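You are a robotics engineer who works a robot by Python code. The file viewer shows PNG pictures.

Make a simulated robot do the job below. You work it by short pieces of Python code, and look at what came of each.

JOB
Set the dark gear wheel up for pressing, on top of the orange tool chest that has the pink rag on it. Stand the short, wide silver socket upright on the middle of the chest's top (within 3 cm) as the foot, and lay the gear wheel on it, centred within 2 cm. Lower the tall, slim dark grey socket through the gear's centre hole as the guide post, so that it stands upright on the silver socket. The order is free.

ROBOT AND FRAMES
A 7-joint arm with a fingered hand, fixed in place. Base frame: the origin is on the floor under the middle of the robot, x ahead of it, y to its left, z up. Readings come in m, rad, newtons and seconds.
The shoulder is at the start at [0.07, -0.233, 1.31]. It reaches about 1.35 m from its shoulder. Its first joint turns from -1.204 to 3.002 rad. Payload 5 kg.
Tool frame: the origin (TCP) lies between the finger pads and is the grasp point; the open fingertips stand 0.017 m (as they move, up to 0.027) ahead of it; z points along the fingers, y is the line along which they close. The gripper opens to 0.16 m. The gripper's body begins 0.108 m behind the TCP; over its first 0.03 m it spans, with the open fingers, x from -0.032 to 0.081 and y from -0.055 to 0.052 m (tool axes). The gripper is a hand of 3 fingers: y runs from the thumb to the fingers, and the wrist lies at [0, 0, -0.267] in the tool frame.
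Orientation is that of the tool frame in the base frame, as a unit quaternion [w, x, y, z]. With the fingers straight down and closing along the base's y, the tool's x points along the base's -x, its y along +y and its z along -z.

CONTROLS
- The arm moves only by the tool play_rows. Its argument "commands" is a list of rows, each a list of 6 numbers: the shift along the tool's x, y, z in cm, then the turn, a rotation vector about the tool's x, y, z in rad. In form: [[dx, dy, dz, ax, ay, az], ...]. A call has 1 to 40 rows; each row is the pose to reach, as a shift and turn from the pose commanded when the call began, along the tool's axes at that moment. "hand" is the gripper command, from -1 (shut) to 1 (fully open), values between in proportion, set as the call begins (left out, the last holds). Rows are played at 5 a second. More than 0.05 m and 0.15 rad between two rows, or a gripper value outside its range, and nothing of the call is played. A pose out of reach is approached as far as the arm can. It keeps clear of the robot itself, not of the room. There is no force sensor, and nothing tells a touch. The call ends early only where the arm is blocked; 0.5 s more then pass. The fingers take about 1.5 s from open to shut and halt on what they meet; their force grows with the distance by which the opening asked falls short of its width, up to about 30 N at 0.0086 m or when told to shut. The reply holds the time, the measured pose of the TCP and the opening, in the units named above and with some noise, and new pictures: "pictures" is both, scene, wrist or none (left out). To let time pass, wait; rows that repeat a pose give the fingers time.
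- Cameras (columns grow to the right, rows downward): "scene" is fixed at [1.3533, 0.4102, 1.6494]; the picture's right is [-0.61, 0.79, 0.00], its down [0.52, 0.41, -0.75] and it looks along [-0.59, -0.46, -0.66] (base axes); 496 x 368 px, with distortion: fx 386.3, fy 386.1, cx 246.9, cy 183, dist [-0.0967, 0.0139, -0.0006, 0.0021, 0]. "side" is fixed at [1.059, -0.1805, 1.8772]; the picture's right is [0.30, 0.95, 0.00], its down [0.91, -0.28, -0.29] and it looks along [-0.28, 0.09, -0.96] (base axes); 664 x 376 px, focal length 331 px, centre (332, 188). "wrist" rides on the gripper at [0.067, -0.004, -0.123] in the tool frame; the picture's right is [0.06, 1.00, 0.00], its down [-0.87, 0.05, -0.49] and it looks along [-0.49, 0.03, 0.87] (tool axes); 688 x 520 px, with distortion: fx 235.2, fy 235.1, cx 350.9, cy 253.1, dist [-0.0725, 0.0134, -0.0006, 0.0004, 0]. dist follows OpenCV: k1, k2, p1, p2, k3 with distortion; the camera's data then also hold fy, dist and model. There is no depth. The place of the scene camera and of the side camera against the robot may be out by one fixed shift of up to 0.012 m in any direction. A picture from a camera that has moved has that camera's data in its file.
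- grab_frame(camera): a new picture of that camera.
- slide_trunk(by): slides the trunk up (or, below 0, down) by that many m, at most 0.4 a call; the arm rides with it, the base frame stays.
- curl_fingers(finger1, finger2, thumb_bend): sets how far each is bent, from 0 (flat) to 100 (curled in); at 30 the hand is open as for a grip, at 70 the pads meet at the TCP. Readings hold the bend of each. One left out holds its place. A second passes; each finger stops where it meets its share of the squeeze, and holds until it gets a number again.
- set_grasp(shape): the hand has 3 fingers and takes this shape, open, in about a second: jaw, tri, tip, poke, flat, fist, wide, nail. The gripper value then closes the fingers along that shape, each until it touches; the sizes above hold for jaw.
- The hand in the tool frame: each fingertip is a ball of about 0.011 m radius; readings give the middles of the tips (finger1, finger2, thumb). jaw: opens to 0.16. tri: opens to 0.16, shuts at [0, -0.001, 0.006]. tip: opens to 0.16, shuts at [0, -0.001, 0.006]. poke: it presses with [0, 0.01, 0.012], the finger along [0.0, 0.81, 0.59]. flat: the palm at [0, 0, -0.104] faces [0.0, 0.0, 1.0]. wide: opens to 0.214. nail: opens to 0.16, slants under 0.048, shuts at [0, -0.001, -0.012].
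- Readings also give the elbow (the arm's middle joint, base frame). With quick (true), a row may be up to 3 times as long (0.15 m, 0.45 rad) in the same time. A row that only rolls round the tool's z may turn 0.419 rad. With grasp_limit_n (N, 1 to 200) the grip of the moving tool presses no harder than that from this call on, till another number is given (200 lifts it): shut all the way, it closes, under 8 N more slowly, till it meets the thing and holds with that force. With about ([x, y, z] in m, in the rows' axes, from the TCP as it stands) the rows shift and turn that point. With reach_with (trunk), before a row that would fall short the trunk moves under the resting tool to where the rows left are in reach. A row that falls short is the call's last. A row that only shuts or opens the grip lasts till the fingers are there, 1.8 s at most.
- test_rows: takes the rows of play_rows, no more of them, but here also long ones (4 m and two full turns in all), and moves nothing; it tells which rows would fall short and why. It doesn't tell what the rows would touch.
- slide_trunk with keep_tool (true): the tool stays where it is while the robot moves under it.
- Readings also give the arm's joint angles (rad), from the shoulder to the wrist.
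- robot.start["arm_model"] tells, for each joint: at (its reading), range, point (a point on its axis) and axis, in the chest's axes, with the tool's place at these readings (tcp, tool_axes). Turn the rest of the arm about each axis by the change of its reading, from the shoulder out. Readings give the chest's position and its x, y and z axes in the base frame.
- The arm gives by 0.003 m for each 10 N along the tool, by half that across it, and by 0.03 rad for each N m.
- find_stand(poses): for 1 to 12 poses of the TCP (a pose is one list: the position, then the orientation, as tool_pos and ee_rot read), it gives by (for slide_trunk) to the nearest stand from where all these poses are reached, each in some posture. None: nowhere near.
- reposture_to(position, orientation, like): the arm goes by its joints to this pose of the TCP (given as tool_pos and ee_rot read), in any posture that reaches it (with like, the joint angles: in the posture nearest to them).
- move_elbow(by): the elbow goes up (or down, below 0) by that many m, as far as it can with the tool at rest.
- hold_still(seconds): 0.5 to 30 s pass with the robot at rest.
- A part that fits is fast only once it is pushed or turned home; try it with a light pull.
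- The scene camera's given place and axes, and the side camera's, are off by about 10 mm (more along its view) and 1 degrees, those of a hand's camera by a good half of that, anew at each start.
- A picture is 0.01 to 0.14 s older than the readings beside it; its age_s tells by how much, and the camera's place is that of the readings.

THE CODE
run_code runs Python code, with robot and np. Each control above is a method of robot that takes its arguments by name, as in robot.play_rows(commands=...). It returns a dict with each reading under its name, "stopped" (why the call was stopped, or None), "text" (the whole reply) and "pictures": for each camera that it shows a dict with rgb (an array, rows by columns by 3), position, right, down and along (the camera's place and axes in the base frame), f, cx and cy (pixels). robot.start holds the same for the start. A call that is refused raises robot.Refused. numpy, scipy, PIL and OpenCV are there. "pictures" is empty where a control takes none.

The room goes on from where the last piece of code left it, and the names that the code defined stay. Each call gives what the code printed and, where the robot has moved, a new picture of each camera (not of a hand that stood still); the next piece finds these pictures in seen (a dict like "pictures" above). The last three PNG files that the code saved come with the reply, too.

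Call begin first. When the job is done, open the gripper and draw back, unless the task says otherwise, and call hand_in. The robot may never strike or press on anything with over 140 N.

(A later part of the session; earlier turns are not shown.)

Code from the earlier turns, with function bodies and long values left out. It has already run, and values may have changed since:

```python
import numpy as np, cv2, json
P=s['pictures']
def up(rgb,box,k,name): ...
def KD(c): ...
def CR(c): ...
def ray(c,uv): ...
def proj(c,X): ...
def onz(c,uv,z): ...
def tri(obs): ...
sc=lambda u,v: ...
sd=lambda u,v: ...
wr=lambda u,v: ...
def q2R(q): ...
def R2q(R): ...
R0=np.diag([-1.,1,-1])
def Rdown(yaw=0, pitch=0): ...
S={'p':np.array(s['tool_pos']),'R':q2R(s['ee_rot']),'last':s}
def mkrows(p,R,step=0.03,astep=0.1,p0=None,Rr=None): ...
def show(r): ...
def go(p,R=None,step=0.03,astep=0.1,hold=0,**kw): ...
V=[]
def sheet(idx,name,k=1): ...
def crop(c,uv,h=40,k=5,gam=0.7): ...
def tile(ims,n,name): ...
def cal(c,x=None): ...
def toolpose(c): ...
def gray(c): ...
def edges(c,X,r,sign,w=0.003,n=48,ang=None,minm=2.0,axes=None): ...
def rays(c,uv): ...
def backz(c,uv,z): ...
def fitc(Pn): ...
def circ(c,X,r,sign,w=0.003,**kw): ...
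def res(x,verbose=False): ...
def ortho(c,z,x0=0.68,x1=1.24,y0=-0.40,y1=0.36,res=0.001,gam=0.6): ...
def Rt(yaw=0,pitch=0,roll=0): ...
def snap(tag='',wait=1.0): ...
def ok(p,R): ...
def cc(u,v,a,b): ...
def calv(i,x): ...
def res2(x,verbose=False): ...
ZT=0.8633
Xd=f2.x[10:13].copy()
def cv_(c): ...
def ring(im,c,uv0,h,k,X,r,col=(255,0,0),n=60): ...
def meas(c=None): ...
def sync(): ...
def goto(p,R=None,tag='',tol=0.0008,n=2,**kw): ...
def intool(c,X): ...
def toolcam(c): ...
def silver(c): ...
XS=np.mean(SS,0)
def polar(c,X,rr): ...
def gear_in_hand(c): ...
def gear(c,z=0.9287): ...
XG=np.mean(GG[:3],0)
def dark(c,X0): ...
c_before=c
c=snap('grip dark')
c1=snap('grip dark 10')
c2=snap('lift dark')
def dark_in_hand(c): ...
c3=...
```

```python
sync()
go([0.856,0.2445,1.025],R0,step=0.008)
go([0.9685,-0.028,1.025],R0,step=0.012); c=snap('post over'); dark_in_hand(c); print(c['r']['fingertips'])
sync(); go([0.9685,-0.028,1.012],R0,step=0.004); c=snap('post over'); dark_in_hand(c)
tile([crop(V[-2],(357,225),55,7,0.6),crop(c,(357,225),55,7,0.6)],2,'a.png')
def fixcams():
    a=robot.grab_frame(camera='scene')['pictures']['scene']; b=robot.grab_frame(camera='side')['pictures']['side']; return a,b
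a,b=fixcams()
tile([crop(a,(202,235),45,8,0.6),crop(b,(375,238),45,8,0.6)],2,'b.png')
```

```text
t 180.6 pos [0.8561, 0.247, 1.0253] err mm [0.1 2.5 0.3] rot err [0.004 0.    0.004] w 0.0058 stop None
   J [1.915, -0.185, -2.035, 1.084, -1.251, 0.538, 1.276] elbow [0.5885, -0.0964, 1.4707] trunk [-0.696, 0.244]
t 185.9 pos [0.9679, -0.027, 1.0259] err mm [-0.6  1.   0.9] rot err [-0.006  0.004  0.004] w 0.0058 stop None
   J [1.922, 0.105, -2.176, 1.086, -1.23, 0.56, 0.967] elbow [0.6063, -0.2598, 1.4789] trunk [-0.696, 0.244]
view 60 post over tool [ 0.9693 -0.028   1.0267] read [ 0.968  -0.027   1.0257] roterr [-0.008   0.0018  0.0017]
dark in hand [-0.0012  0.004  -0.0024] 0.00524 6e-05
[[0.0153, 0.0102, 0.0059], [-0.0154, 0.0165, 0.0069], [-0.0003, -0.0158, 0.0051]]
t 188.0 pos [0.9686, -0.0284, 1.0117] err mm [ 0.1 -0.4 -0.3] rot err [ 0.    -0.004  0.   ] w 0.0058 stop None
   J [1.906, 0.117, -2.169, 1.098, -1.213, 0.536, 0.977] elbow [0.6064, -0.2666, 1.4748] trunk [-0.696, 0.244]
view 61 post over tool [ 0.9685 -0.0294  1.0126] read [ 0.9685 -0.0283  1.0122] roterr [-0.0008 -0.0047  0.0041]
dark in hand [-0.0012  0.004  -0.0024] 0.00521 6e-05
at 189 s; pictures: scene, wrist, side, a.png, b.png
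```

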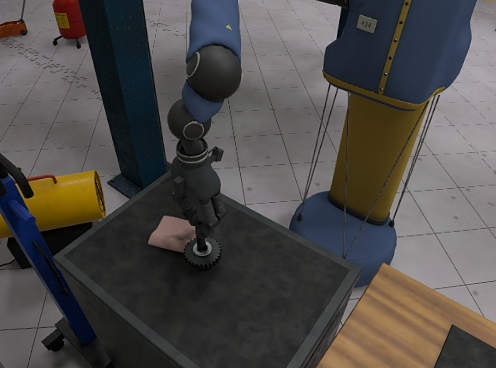

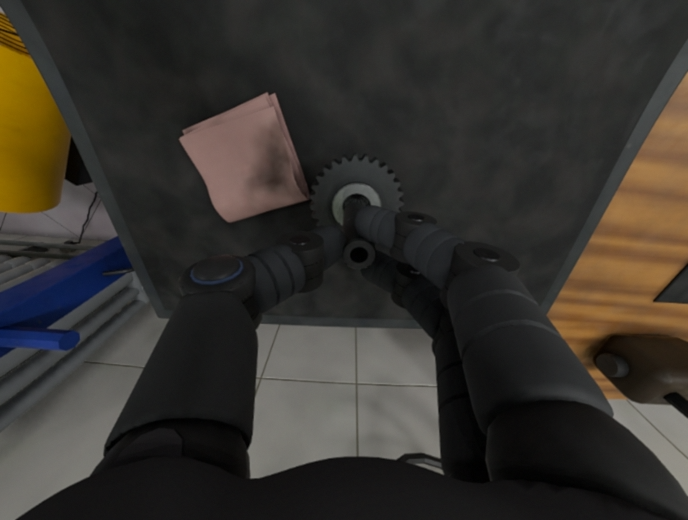

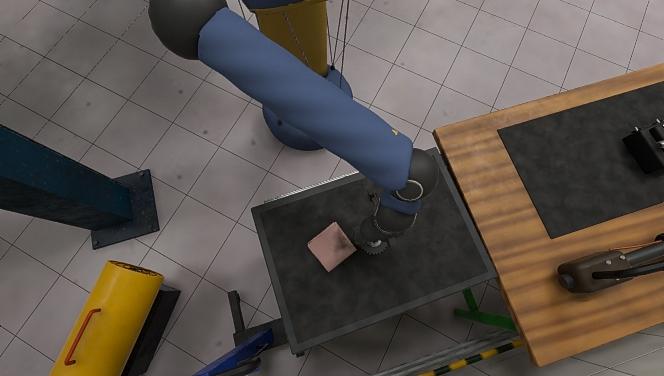

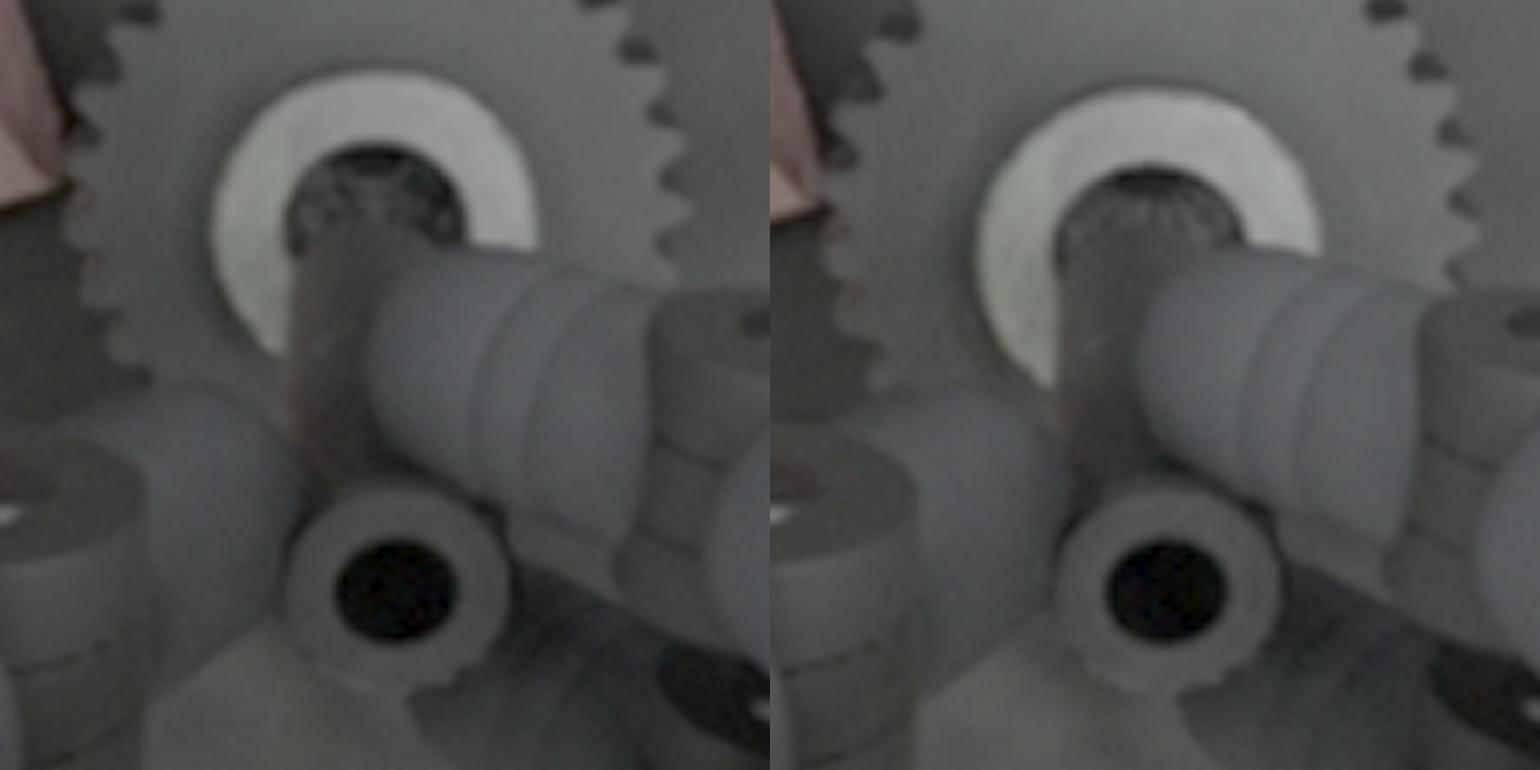

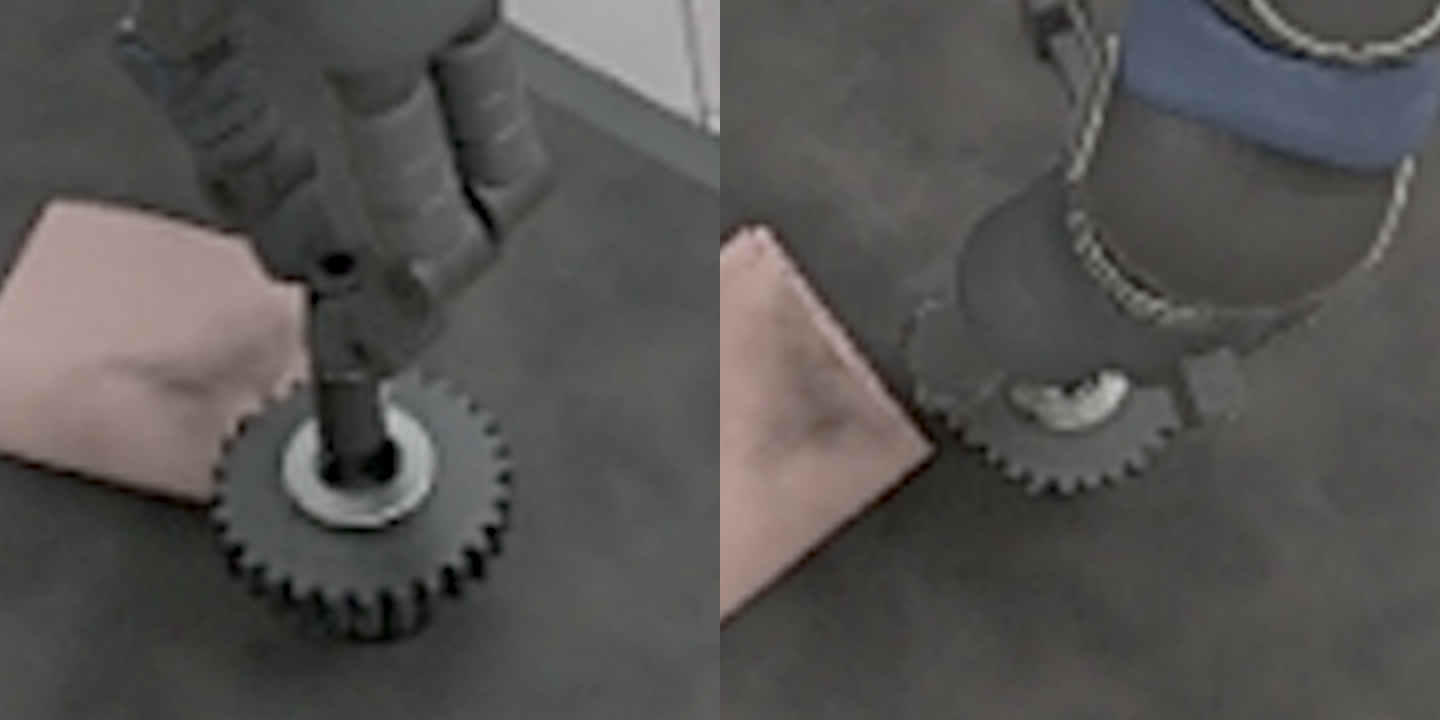

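```python
def hole_tool(c):
    p,R=meas(c); Xt=R.T@(XG-p); tc=toolcam(c)
    # tool frame: +x is toward robot; visible arc is around +x side
    X,r_,sd_,e=circ(tc,Xt,0.013,1,0.003,ang=np.radians(np.linspace(-95,70,40)))
    X2,r2,sd2,e=circ(tc,Xt,0.0217,-1,0.003,ang=np.radians(np.linspace(-120,75,40)))
    print('hole pred',Xt,'in',X,round(r_,5),round(sd_,5),'out',X2,round(r2,5)); return X
H=hole_tool(c)
def stretch(c,uv,h,k,lo,hi):
    o=crop(c,uv,h,k,1.0).astype(float); return np.clip((o-lo)/(hi-lo)*255,0,255).astype(np.uint8)
ims=[]
for i in (54,59,60,61):
    ci=V[i]; tc=toolcam(ci); uv=np.array([356,218.]); o=stretch(ci,uv,28,12,15,75).copy()
    ring(o,tc,uv,28,12,[-0.001,0.0035,0.071],0.0098); ims.append(o)
tile(ims,2,'a.png')
```

```text
hole pred [-0.0009  0.0039  0.0837] in [-0.0007  0.0038  0.0837] 0.01306 8e-05 out [-0.0007  0.0037  0.0837] 0.0221
at 189 s; pictures: a.png
```

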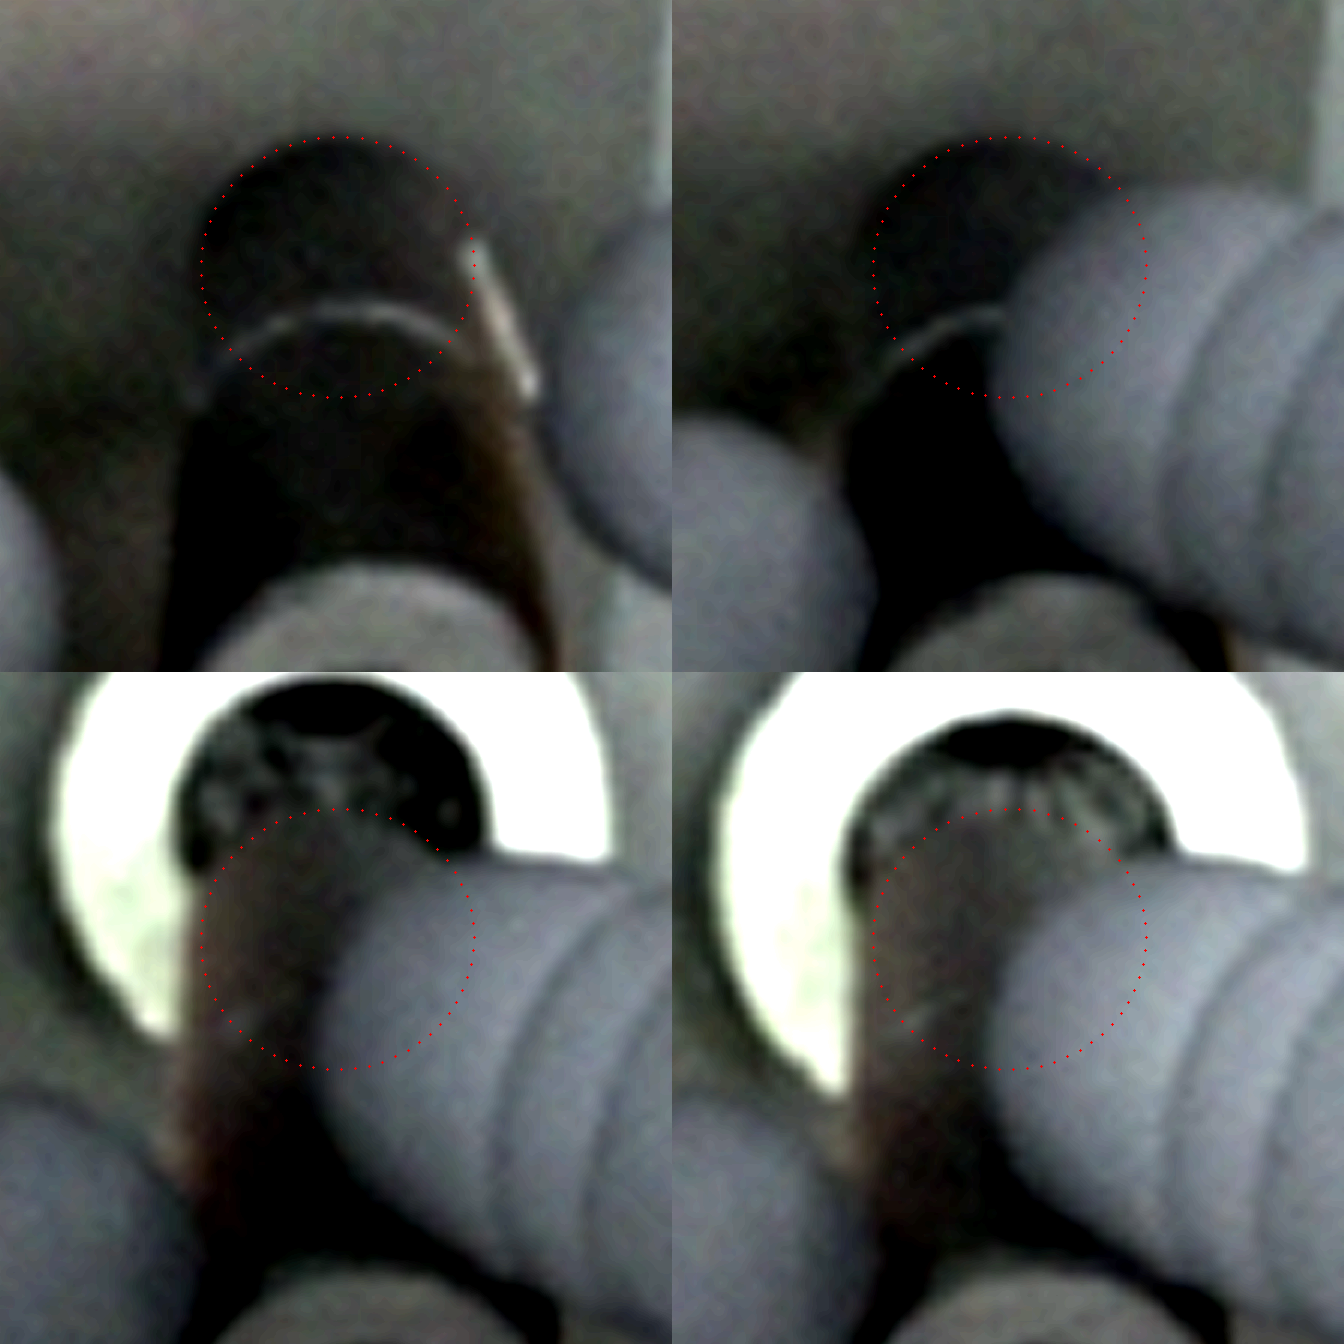

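```python
go([0.9684,-0.027,1.003],R0,step=0.002); c=snap('post at hole'); H=hole_tool(c); dark_in_hand(c)
def look(c):
    tc=toolcam(c); uv=np.array([356,222.]); o=stretch(c,uv,48,8,5,130).copy(); ring(o,tc,uv,48,8,[-0.001,0.0024,0.071],0.0098,n=30)
    a=robot.grab_frame(camera='scene')['pictures']['scene']
    tile([o,crop(a,(202,238),32,12,0.6)],2,'a.png')
look(c)
```

```text
t 190.3 pos [0.9678, -0.0286, 1.0034] err mm [-0.6 -1.6  0.4] rot err [ 0.    -0.004  0.002] w 0.0058 stop None
   J [1.895, 0.117, -2.168, 1.1, -1.208, 0.527, 0.981] elbow [0.6099, -0.2669, 1.4657] trunk [-0.696, 0.244]
view 62 post at hole tool [ 0.9688 -0.028   1.0034] read [ 0.9677 -0.0284  1.0033] roterr [-0.0007 -0.0028  0.0022]
hole pred [-0.0014  0.0032  0.0747] in [-0.0011  0.0033  0.0747] 0.01321 0.00015 out [-0.0007  0.0032  0.0747] 0.02215
dark in hand [-0.0012  0.004  -0.0024] 0.00523 5e-05
at 191 s; pictures: scene, wrist, side, a.png
```

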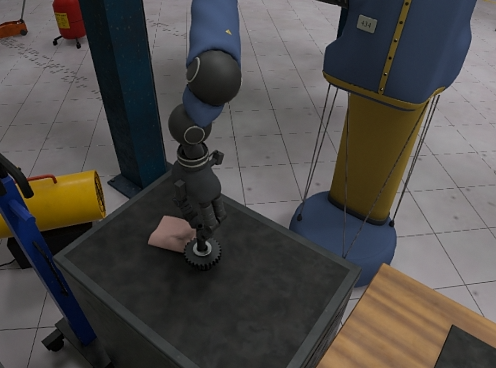

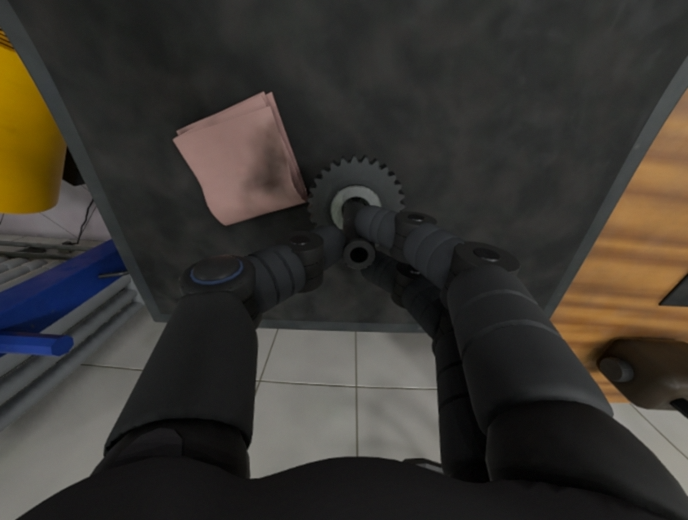

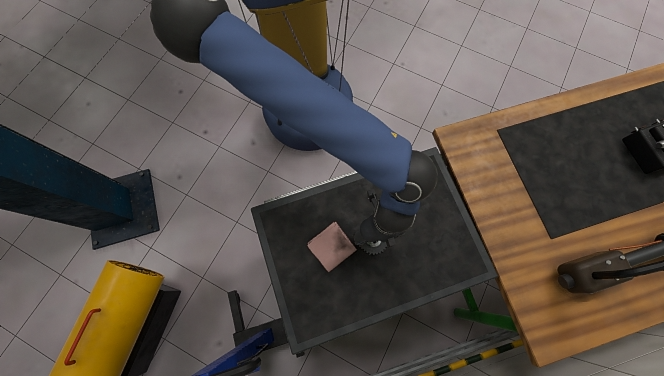

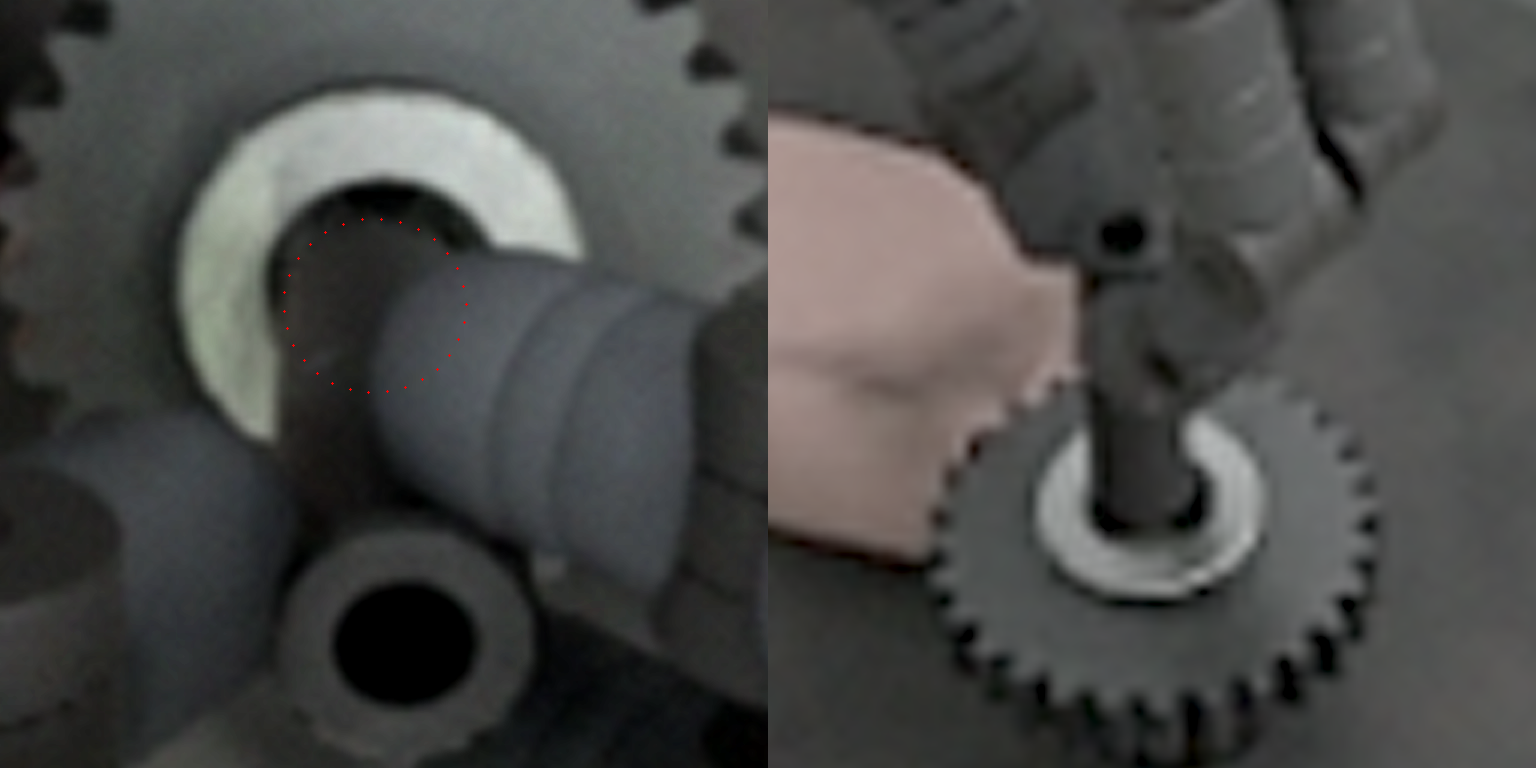

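```python
D0=dark_in_hand(c)
for z in (0.997,0.990,0.982,0.976):
    go([0.9684,-0.027,z],R0,step=0.002); c=snap('insert',0.5); D=dark_in_hand(c)
    try: H=hole_tool(c)
    except Exception as ex: print(ex)
    if np.linalg.norm(D-D0)>0.0007: print('MOVED'); break
look(c)
```

```text
dark in hand [-0.0012  0.004  -0.0024] 0.00523 5e-05
t 192.1 pos [0.9682, -0.0272, 0.9952] err mm [-0.2 -0.2 -1.8] rot err [ 0.    -0.004  0.002] w 0.0058 stop None
   J [1.888, 0.117, -2.168, 1.096, -1.204, 0.52, 0.981] elbow [0.6085, -0.2646, 1.4639] trunk [-0.696, 0.244]
view 63 insert tool [ 0.9696 -0.0276  0.9967] read [ 0.9688 -0.0269  0.997 ] roterr [-0.0021 -0.0041  0.0029]
dark in hand [-0.0012  0.004  -0.0024] 0.00523 5e-05
hole pred [-0.0003  0.0023  0.0682] in [0.0003 0.0034 0.0682] 0.01303 0.00017 out [0.0005 0.0033 0.0682] 0.02215
t 193.8 pos [0.9682, -0.0273, 0.9885] err mm [-0.2 -0.3 -1.5] rot err [ 0.    -0.004  0.002] w 0.0058 stop None
   J [1.885, 0.115, -2.18, 1.1, -1.189, 0.522, 0.99] elbow [0.6134, -0.2673, 1.4573] trunk [-0.696, 0.244]
view 64 insert tool [ 0.9693 -0.0285  0.9884] read [ 0.9681 -0.027   0.9888] roterr [-0.001  -0.003   0.0037]
dark in hand [-0.0012  0.004  -0.0024] 0.00521 5e-05
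hole pred [-0.0009  0.0028  0.0599] in [0.0001 0.0031 0.0599] 0.01276 0.00026 out [0.0001 0.0031 0.0599] 0.02206
t 195.6 pos [0.9691, -0.0282, 0.9809] err mm [ 0.7 -1.2 -1.1] rot err [ 0.    -0.004  0.002] w 0.0058 stop None
   J [1.876, 0.115, -2.18, 1.098, -1.183, 0.515, 0.99] elbow [0.6095, -0.2689, 1.4543] trunk [-0.696, 0.244]
view 65 insert tool [ 0.9686 -0.0292  0.9826] read [ 0.969  -0.0281  0.9811] roterr [ 0.0007 -0.0023  0.0028]
dark in hand [-0.0012  0.004  -0.0024] 0.00522 5e-05
hole pred [-0.0009  0.0036  0.0532] in [0.0001 0.0037 0.0532] 0.013 0.00021 out [0.0002 0.0037 0.0532] 0.02225
t 197.2 pos [0.9686, -0.0273, 0.976] err mm [ 0.2 -0.3  0. ] rot err [ 0.    -0.004  0.002] w 0.0058 stop None
   J [1.868, 0.115, -2.18, 1.098, -1.18, 0.508, 0.991] elbow [0.6112, -0.2657, 1.4506] trunk [-0.696, 0.244]
view 66 insert tool [ 0.9691 -0.0279  0.9758] read [ 0.9685 -0.0275  0.9762] roterr [-0.0005 -0.0053  0.0043]
dark in hand [-0.0012  0.004  -0.0024] 0.00523 5e-05
hole pred [-0.0008  0.0027  0.0473] in [-0.0002  0.0032  0.0473] 0.01301 0.00033 out [0.0001 0.0031 0.0473] 0.02219
at 198 s; pictures: scene, wrist, side, a.png
```

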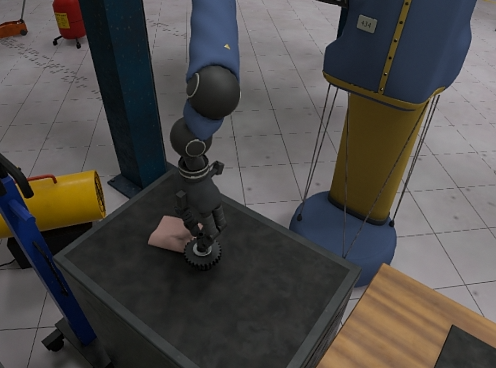

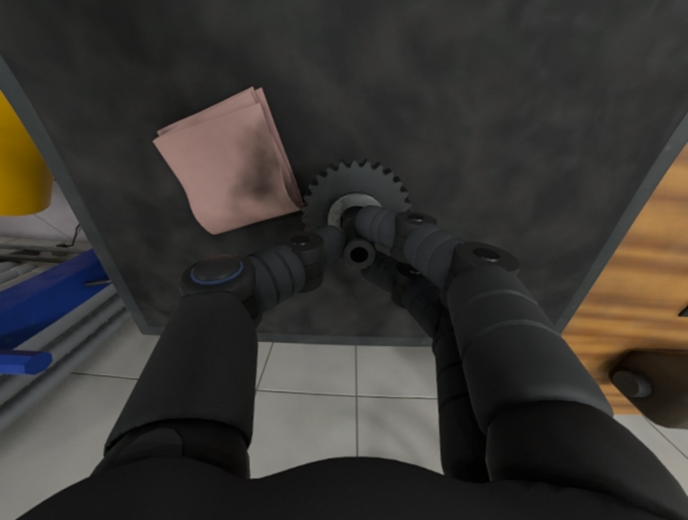

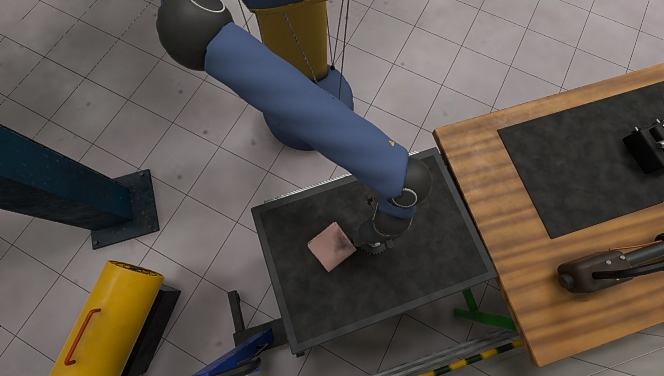

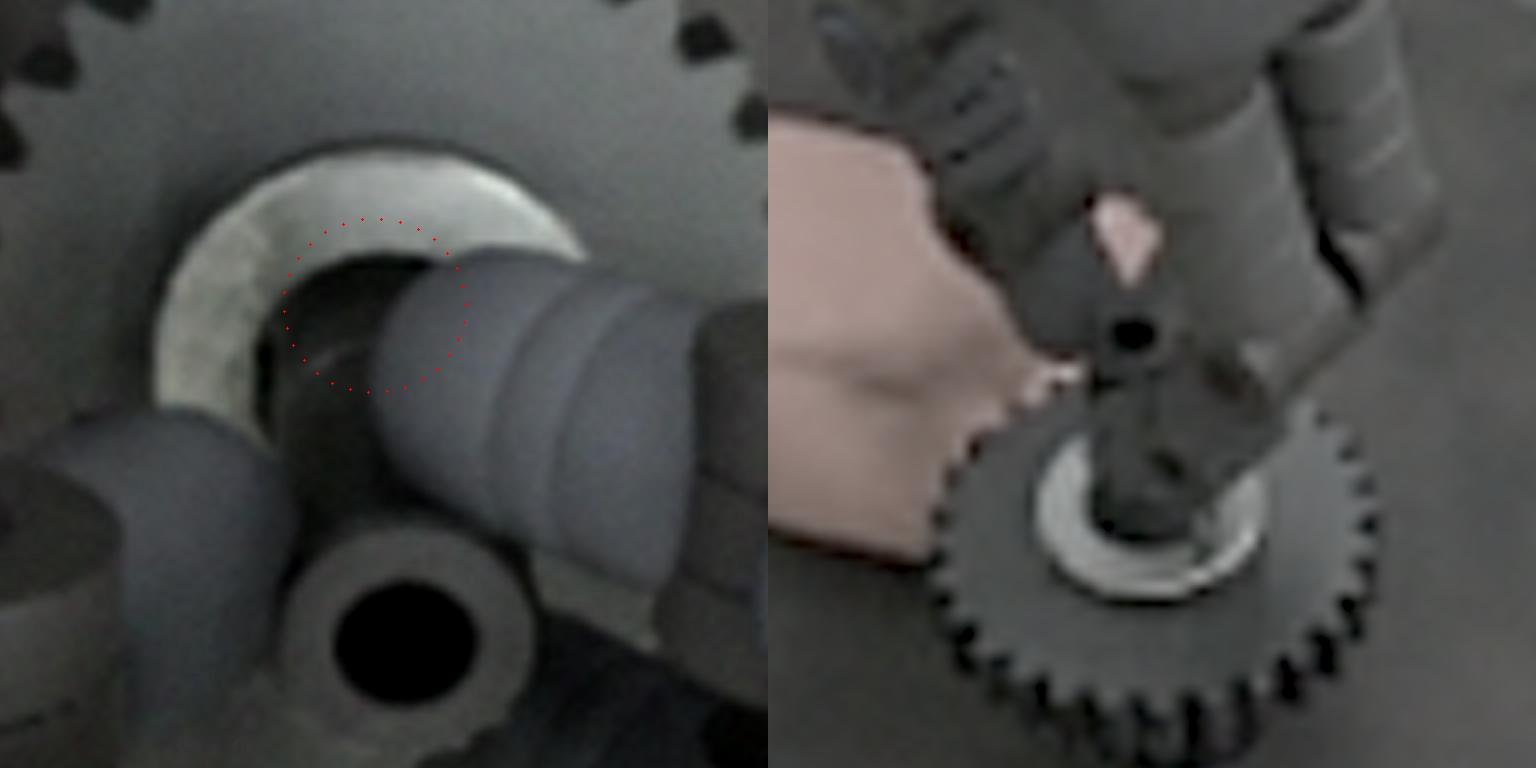

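```python
import io, contextlib
def stepdown(z):
    with contextlib.redirect_stdout(io.StringIO()):
        go([0.9680,-0.0273,z],R0,step=0.001); c=snap('insert',0.5); D=dark_in_hand(c)
    p,R=meas(); print('cmd',round(z,4),'meas',p,'lag',round((p[2]-z)*1000,1),'dD',np.round((D-D0)*1000,2),'w',c['r']['grip_width'],'foot z',round(p[2]-0.071,4))
    return c,D,p
for z in np.arange(0.974,0.9535,-0.002):
    c,D,p=stepdown(z)
    if np.linalg.norm(D-D0)>0.0004 or p[2]-z>0.0025: print('contact'); break
look(c)
```

```text
cmd 0.974 meas [ 0.9691 -0.0281  0.9746] lag 0.6 dD [0.08 0.07 0.  ] w 0.0058 foot z 0.9036
cmd 0.972 meas [ 0.9689 -0.0283  0.9725] lag 0.5 dD [0.   0.12 0.  ] w 0.0059 foot z 0.9015
cmd 0.97 meas [ 0.9691 -0.0286  0.9723] lag 2.3 dD [-0.18  0.05  0.  ] w 0.0061 foot z 0.9013
cmd 0.968 meas [ 0.9698 -0.029   0.9717] lag 3.7 dD [-0.41  0.09  0.  ] w 0.0063 foot z 0.9007
contact
at 203 s; pictures: scene, wrist, side, a.png
```

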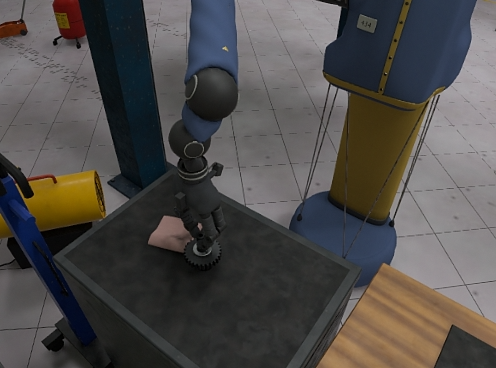

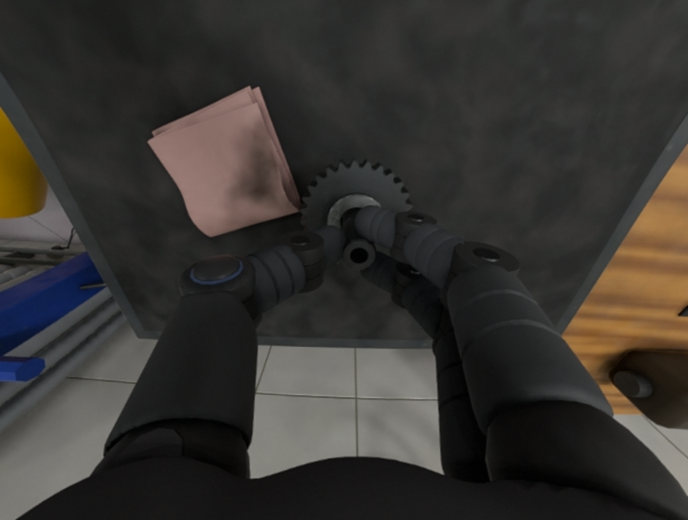

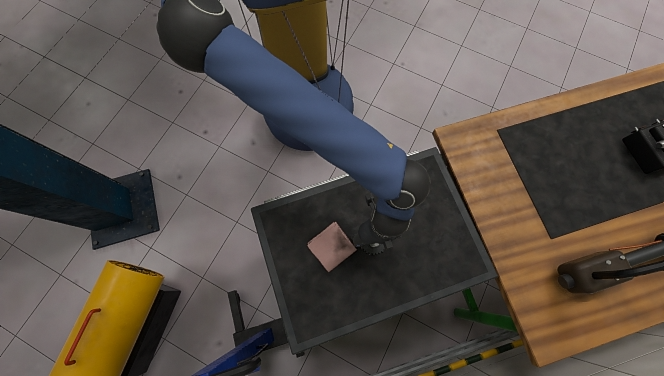

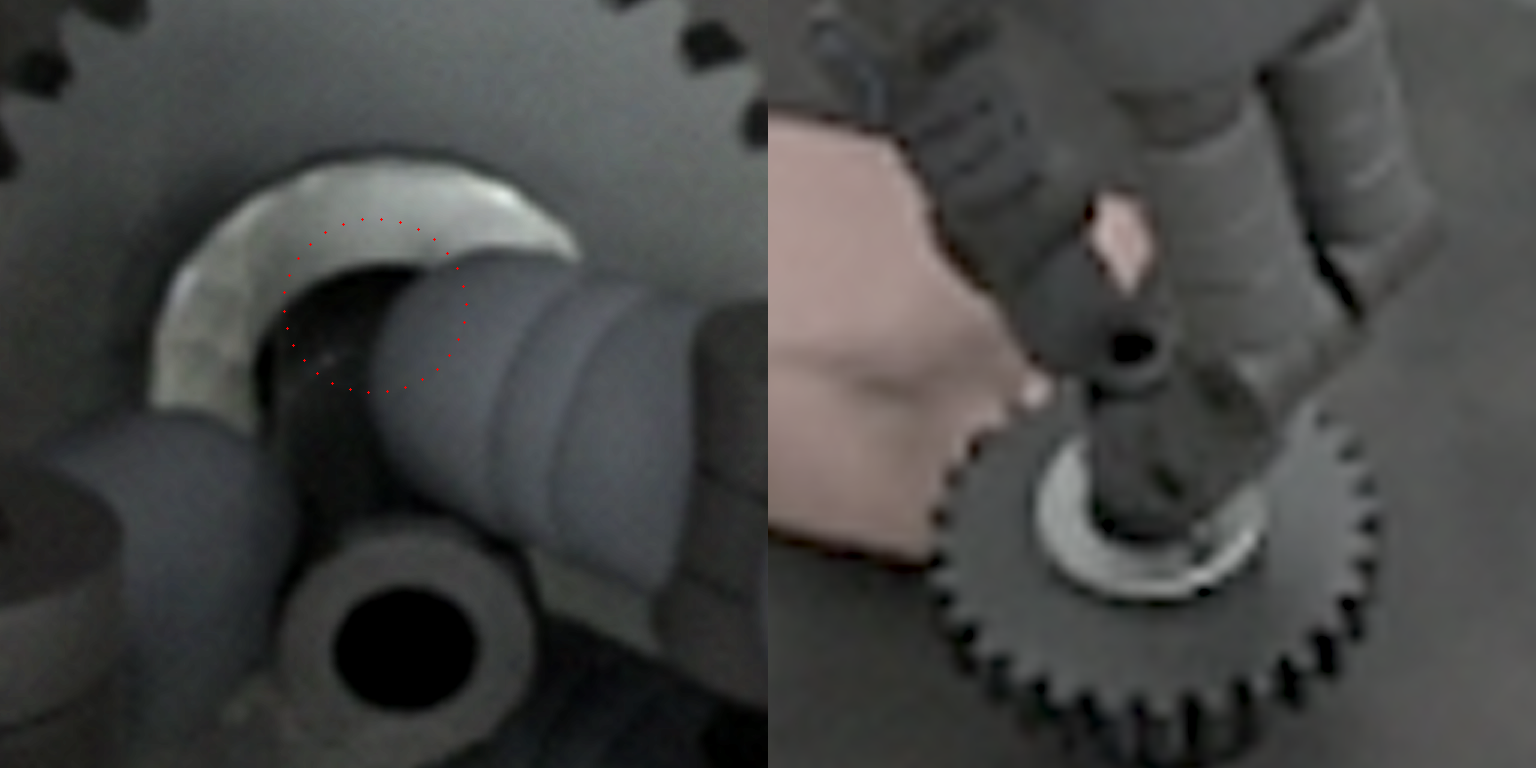

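```python
go([0.9680,-0.0273,0.9712],R0,step=0.001); c=snap('unload',0.5); dark_in_hand(c)
r=robot.play_rows(commands=[[0]*6]*5,hand=-0.8); print(r['grip_width'],r['fingertips'])
r=robot.play_rows(commands=[[0]*6]*5,hand=-0.4); print(r['grip_width'])
c=snap('released'); Xp=dark(c,[0.970,-0.0245,0.9754])
go([0.9680,-0.0273,1.01],R0,step=0.008); c=snap('up'); dark(c,Xp)
go([0.9680,-0.0273,1.05],R0,step=0.015,hand=1,grasp_limit_n=200); c=snap('up'); dark(c,Xp)
a,b=fixcams()
tile([crop(c,proj(cv_(c),Xp)[0],48,8,0.6),crop(a,(202,245),32,12,0.6)],2,'a.png')
```

```text
t 204.3 pos [0.9682, -0.0273, 0.9719] err mm [0.2 0.  0.7] rot err [0.006 0.002 0.002] w 0.0061 stop None
   J [1.861, 0.117, -2.175, 1.091, -1.178, 0.511, 0.988] elbow [0.6134, -0.2659, 1.449] trunk [-0.696, 0.244]
view 71 unload tool [ 0.969  -0.0281  0.9719] read [ 0.9681 -0.0272  0.9718] roterr [0.007  0.0013 0.0025]
dark in hand [-0.0015  0.0042 -0.0024] 0.00526 5e-05
0.0141 [[0.0147, 0.0181, 0.0074], [-0.0149, 0.019, 0.0065], [0.0001, -0.0197, 0.005]]
0.0458
view 72 released tool [ 0.9702 -0.0274  0.9705] read [ 0.9694 -0.027   0.9718] roterr [0.0062 0.0025 0.0023]
dark [ 0.9711 -0.0246  0.9754] 0.00518 4e-05 outer [ 0.971  -0.025   0.9754] 0.01003 0.00068 tool [-0.0009  0.0028 -0.0049]
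t 210.8 pos [0.9678, -0.0272, 1.0091] err mm [-0.2  0.1 -0.9] rot err [0.004 0.    0.   ] w 0.0458 stop None
   J [1.908, 0.117, -2.182, 1.1, -1.197, 0.55, 0.984] elbow [0.6082, -0.2679, 1.4716] trunk [-0.696, 0.244]
view 73 up tool [ 0.9679 -0.0283  1.0081] read [ 0.9679 -0.0275  1.0089] roterr [0.0078 0.0015 0.002 ]
dark [ 0.9701 -0.0245  0.9754] 0.00514 5e-05 outer [ 0.9684 -0.0247  0.9754] 0.00859 0.00037 tool [-0.0023  0.0035  0.0327]
t 212.9 pos [0.9671, -0.0279, 1.0506] err mm [-0.9 -0.6  0.6] rot err [0.004 0.    0.002] w 0.1502 stop None
   J [1.948, 0.115, -2.171, 1.093, -1.237, 0.581, 0.962] elbow [0.6016, -0.2657, 1.4925] trunk [-0.696, 0.244]
view 74 up tool [ 0.9664 -0.0282  1.049 ] read [ 0.9671 -0.028   1.0502] roterr [0.0066 0.0013 0.0013]
dark [ 0.9701 -0.0251  0.9754] 0.00505 5e-05 outer [ 0.9692 -0.0253  0.9754] 0.00939 0.00041 tool [-0.0039  0.0026  0.0736]
at 214 s; pictures: scene, wrist, side, a.png
```

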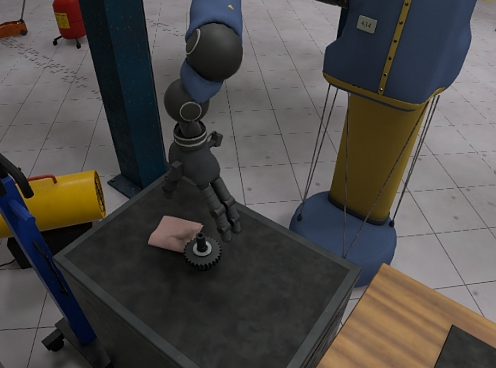

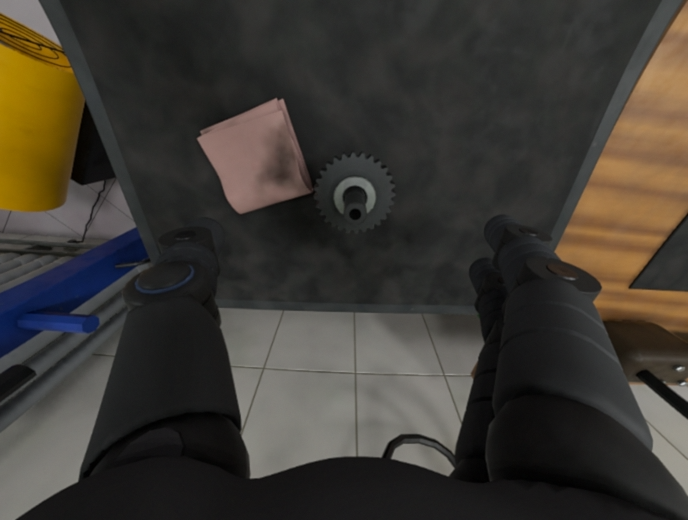

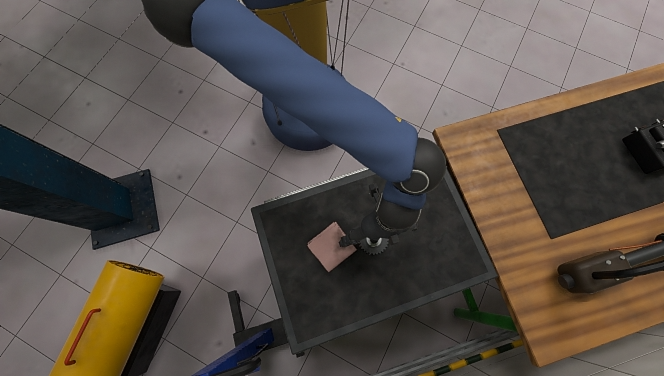

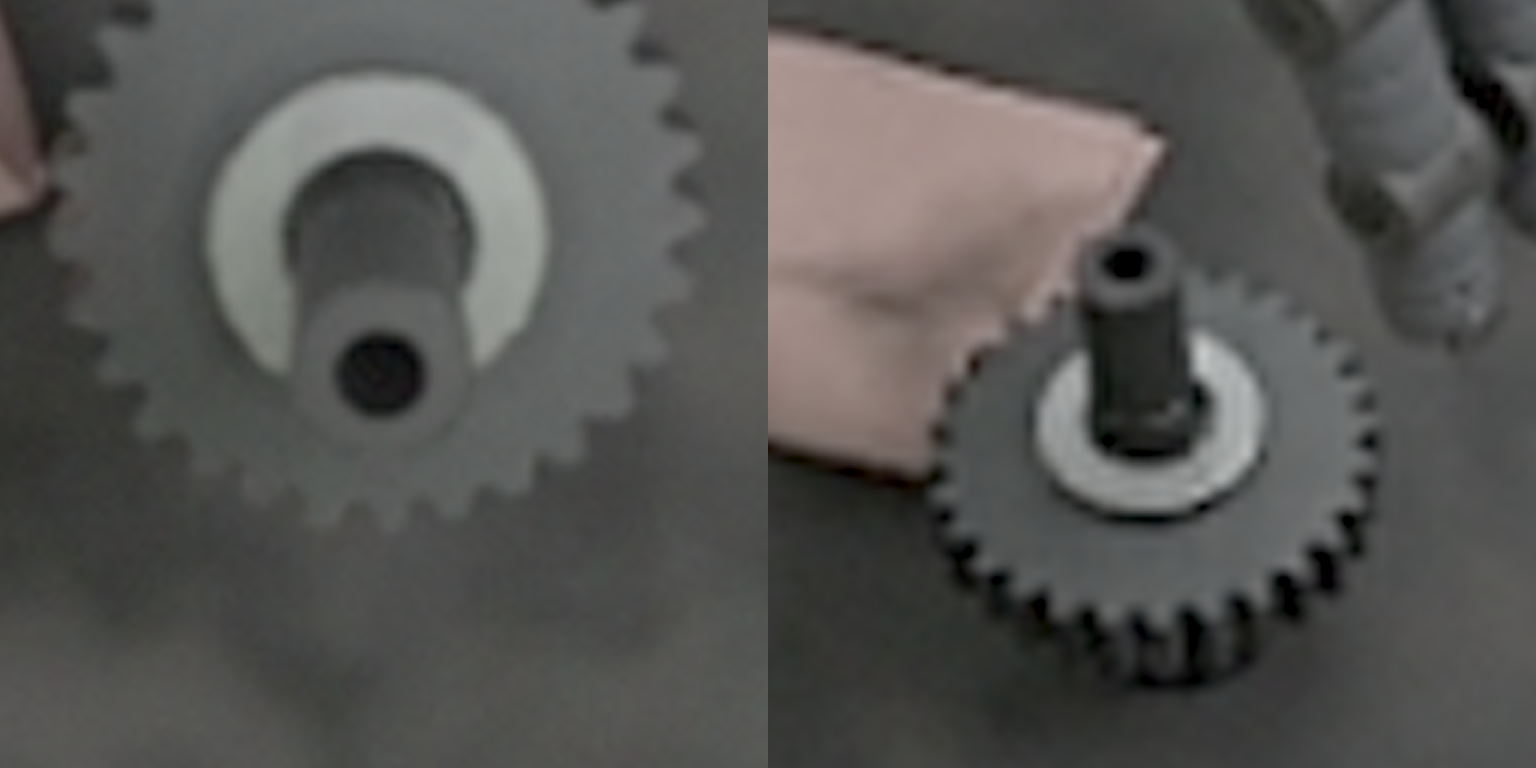

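```python
go([0.84,0.02,1.06],R0,step=0.025); cA=snap('check A'); dark(cA,Xp)
go([0.78,0.02,1.0],Rdown(0,15),step=0.025); cB=snap('check B')
go([0.70,0.15,1.14],R0,step=0.025); cC=snap('final',3.0)
obs=[]
for ci in (V[74],cA):
    X,_,_,_=circ(cv_(ci),[0.970,-0.025,0.9754],0.005,1,0.003); obs.append((cv_(ci),proj(cv_(ci),X)[0]))
print('post top',*tri(obs))
ims=[]
for ci in (cA,cB):
    k=cv_(ci); uv=proj(k,[0.969,-0.025,0.92])[0]; o=crop(ci,uv,60,6,0.55).copy()
    ring(o,k,uv,60,6,[XS[0],XS[1],ZT],0.0225,(0,255,0)); ring(o,k,uv,60,6,XG,0.0217); ring(o,k,uv,60,6,[0.970,-0.025,0.9754],0.0098,(255,255,0),30); ims.append(o)
tile(ims,2,'a.png')
a,b=fixcams()
tile([crop(a,(195,245),60,6,0.6),crop(b,(360,240),60,6,0.6)],2,'b.png')
# middle of the top from the side camera (relative check)
cs=[onz(P['side'],uv,0.875) for uv in ((235+66/4,130+315/4),(235+806/4,130+70/4),(235+230/4,130+895/4),(235+1052/4,130+585/4))]
print('top middle (side cam)',np.mean(cs,0),'gear (side cam)',onz(b,(374.3,239.5),0.875+0.0654))
```

```text
t 216.3 pos [0.8415, 0.0193, 1.0605] err mm [ 1.5 -0.7  0.5] rot err [0.004 0.002 0.   ] w 0.1599 stop None
   J [2.009, 0.213, -2.035, 1.491, -1.234, 0.452, 1.253] elbow [0.5807, -0.3193, 1.5252] trunk [-0.696, 0.244]
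view 75 check A tool [0.8425 0.0191 1.0613] read [0.8414 0.0197 1.0602] roterr [0.0077 0.0014 0.0018]
dark [ 0.9708 -0.0256  0.9754] 0.00507 0.0001 outer [ 0.9691 -0.0249  0.9754] 0.00987 0.0007 tool [-0.1284 -0.0456  0.0854]
t 219.1 pos [0.7807, 0.0189, 0.9983] err mm [ 0.7 -1.1 -1.7] rot err [ 0.0025 -0.003  -0.0037] w 0.1599 stop None
   J [1.984, 0.288, -2.032, 1.854, -1.133, 0.019, 1.539] elbow [0.5808, -0.36, 1.5072] trunk [-0.696, 0.244]
view 76 check B tool [0.7805 0.018  0.9986] read [0.7807 0.019  0.9984] roterr [ 0.0018 -0.003  -0.0019]
t 222.4 pos [0.7006, 0.1505, 1.1402] err mm [0.6 0.5 0.2] rot err [ 0.008 -0.004 -0.004] w 0.1599 stop None
   J [2.142, 0.098, -1.909, 1.698, -1.215, 0.518, 1.602] elbow [0.5486, -0.2509, 1.5991] trunk [-0.696, 0.244]
view 77 final tool [0.7012 0.1496 1.1389] read [0.7004 0.1506 1.1398] roterr [ 0.0088 -0.0023 -0.0033]
post top [ 0.9696 -0.0252  0.9768] [0.0001, 0.0001]
top middle (side cam) [ 0.9662 -0.0283  0.875 ] gear (side cam) [ 0.9697 -0.0275  0.9404]
at 225 s; pictures: scene, wrist, side, a.png, b.png
```

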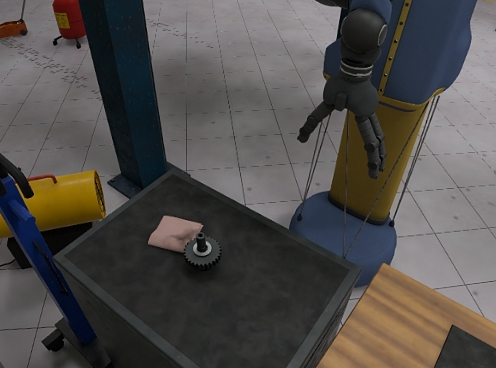

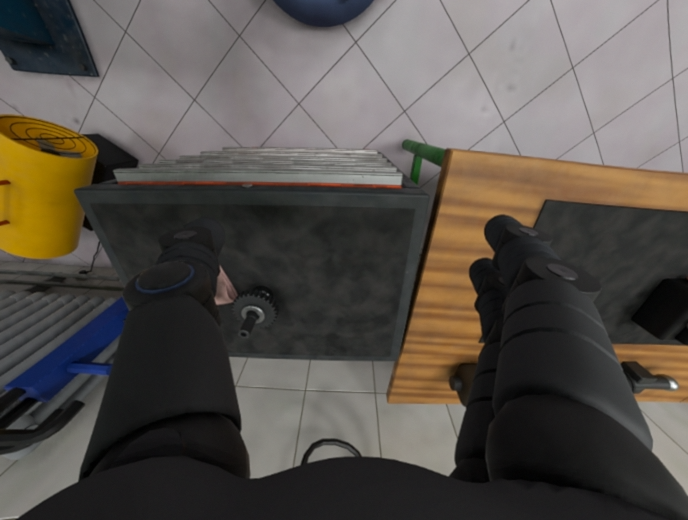

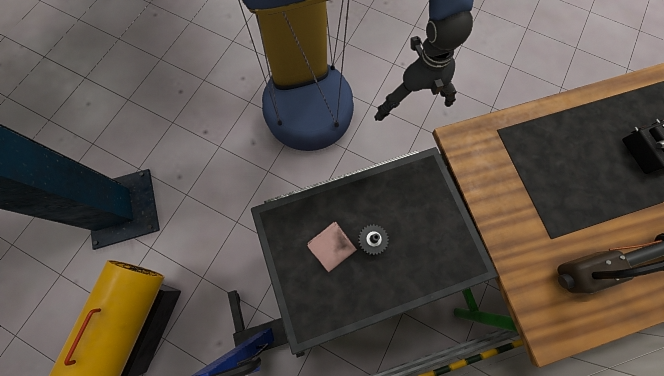

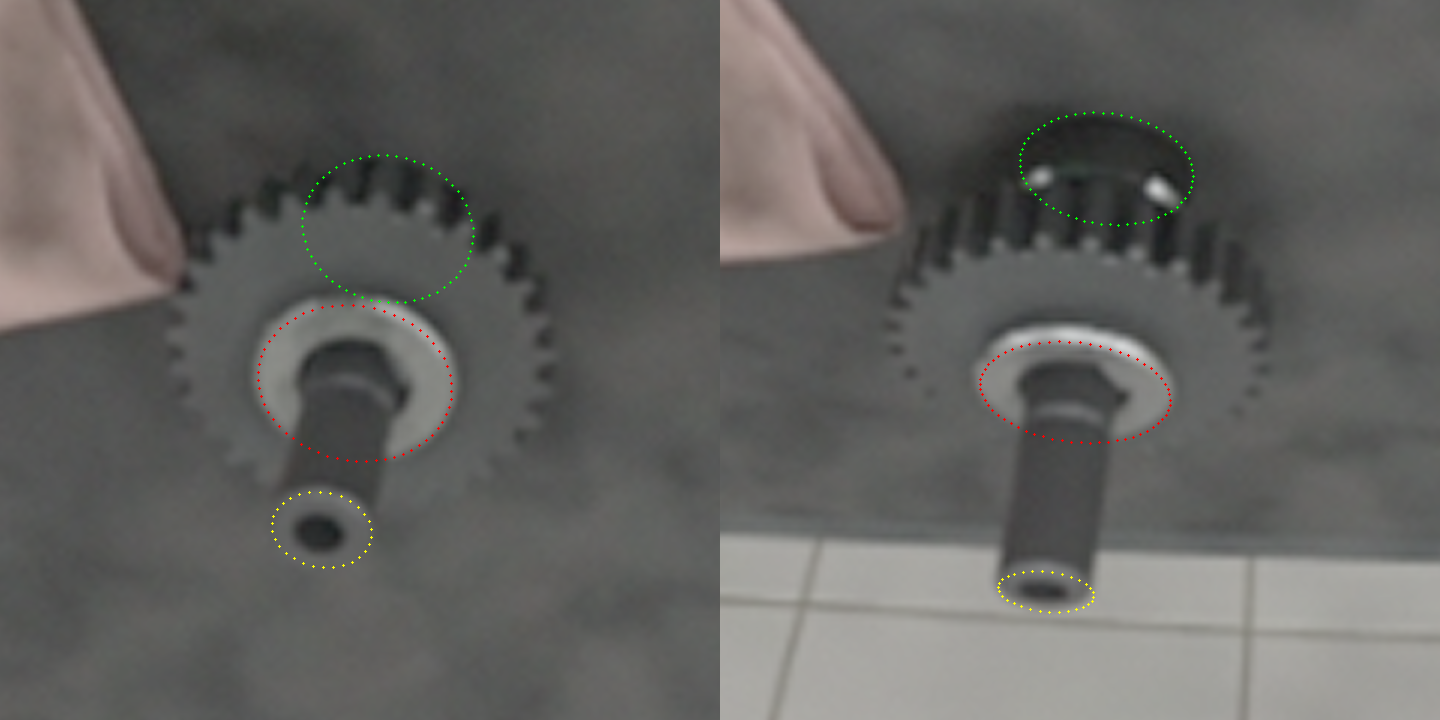

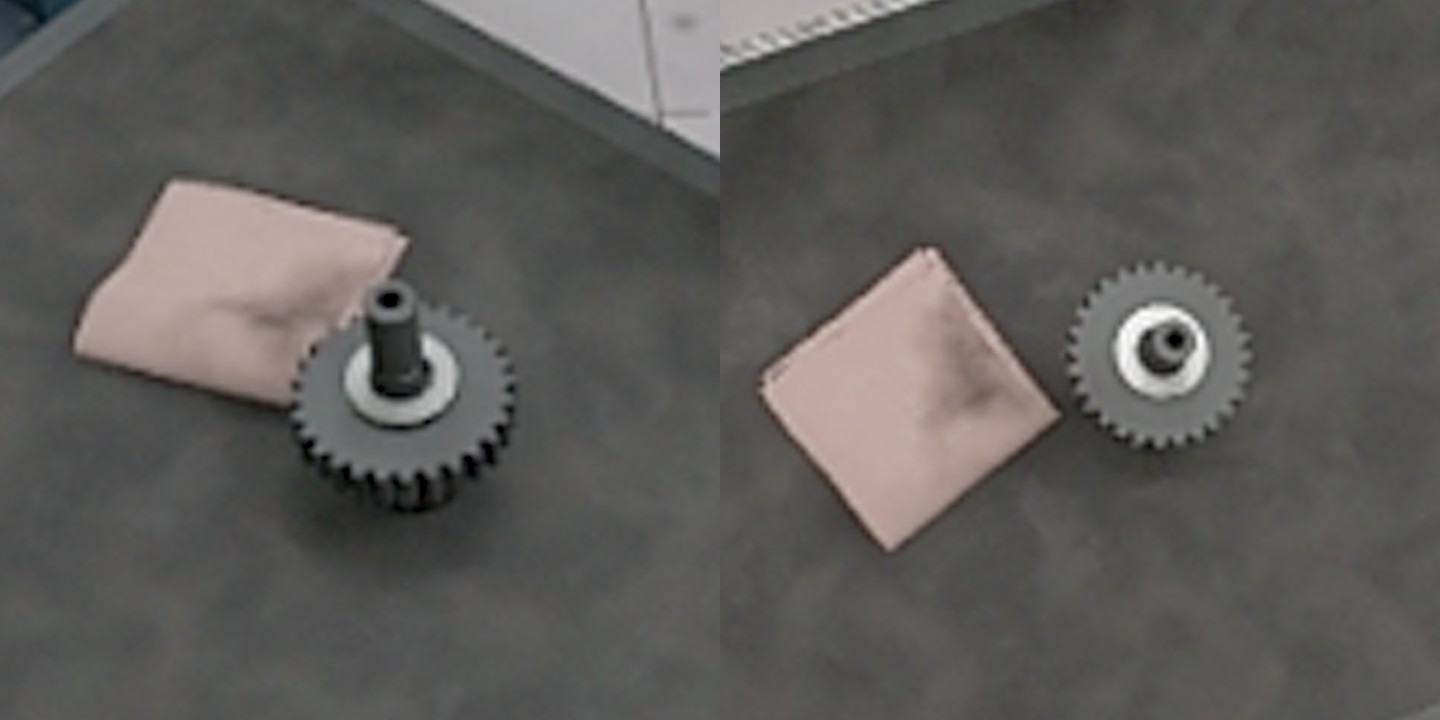

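Request:
hand_in()

```text
Handed in.
```

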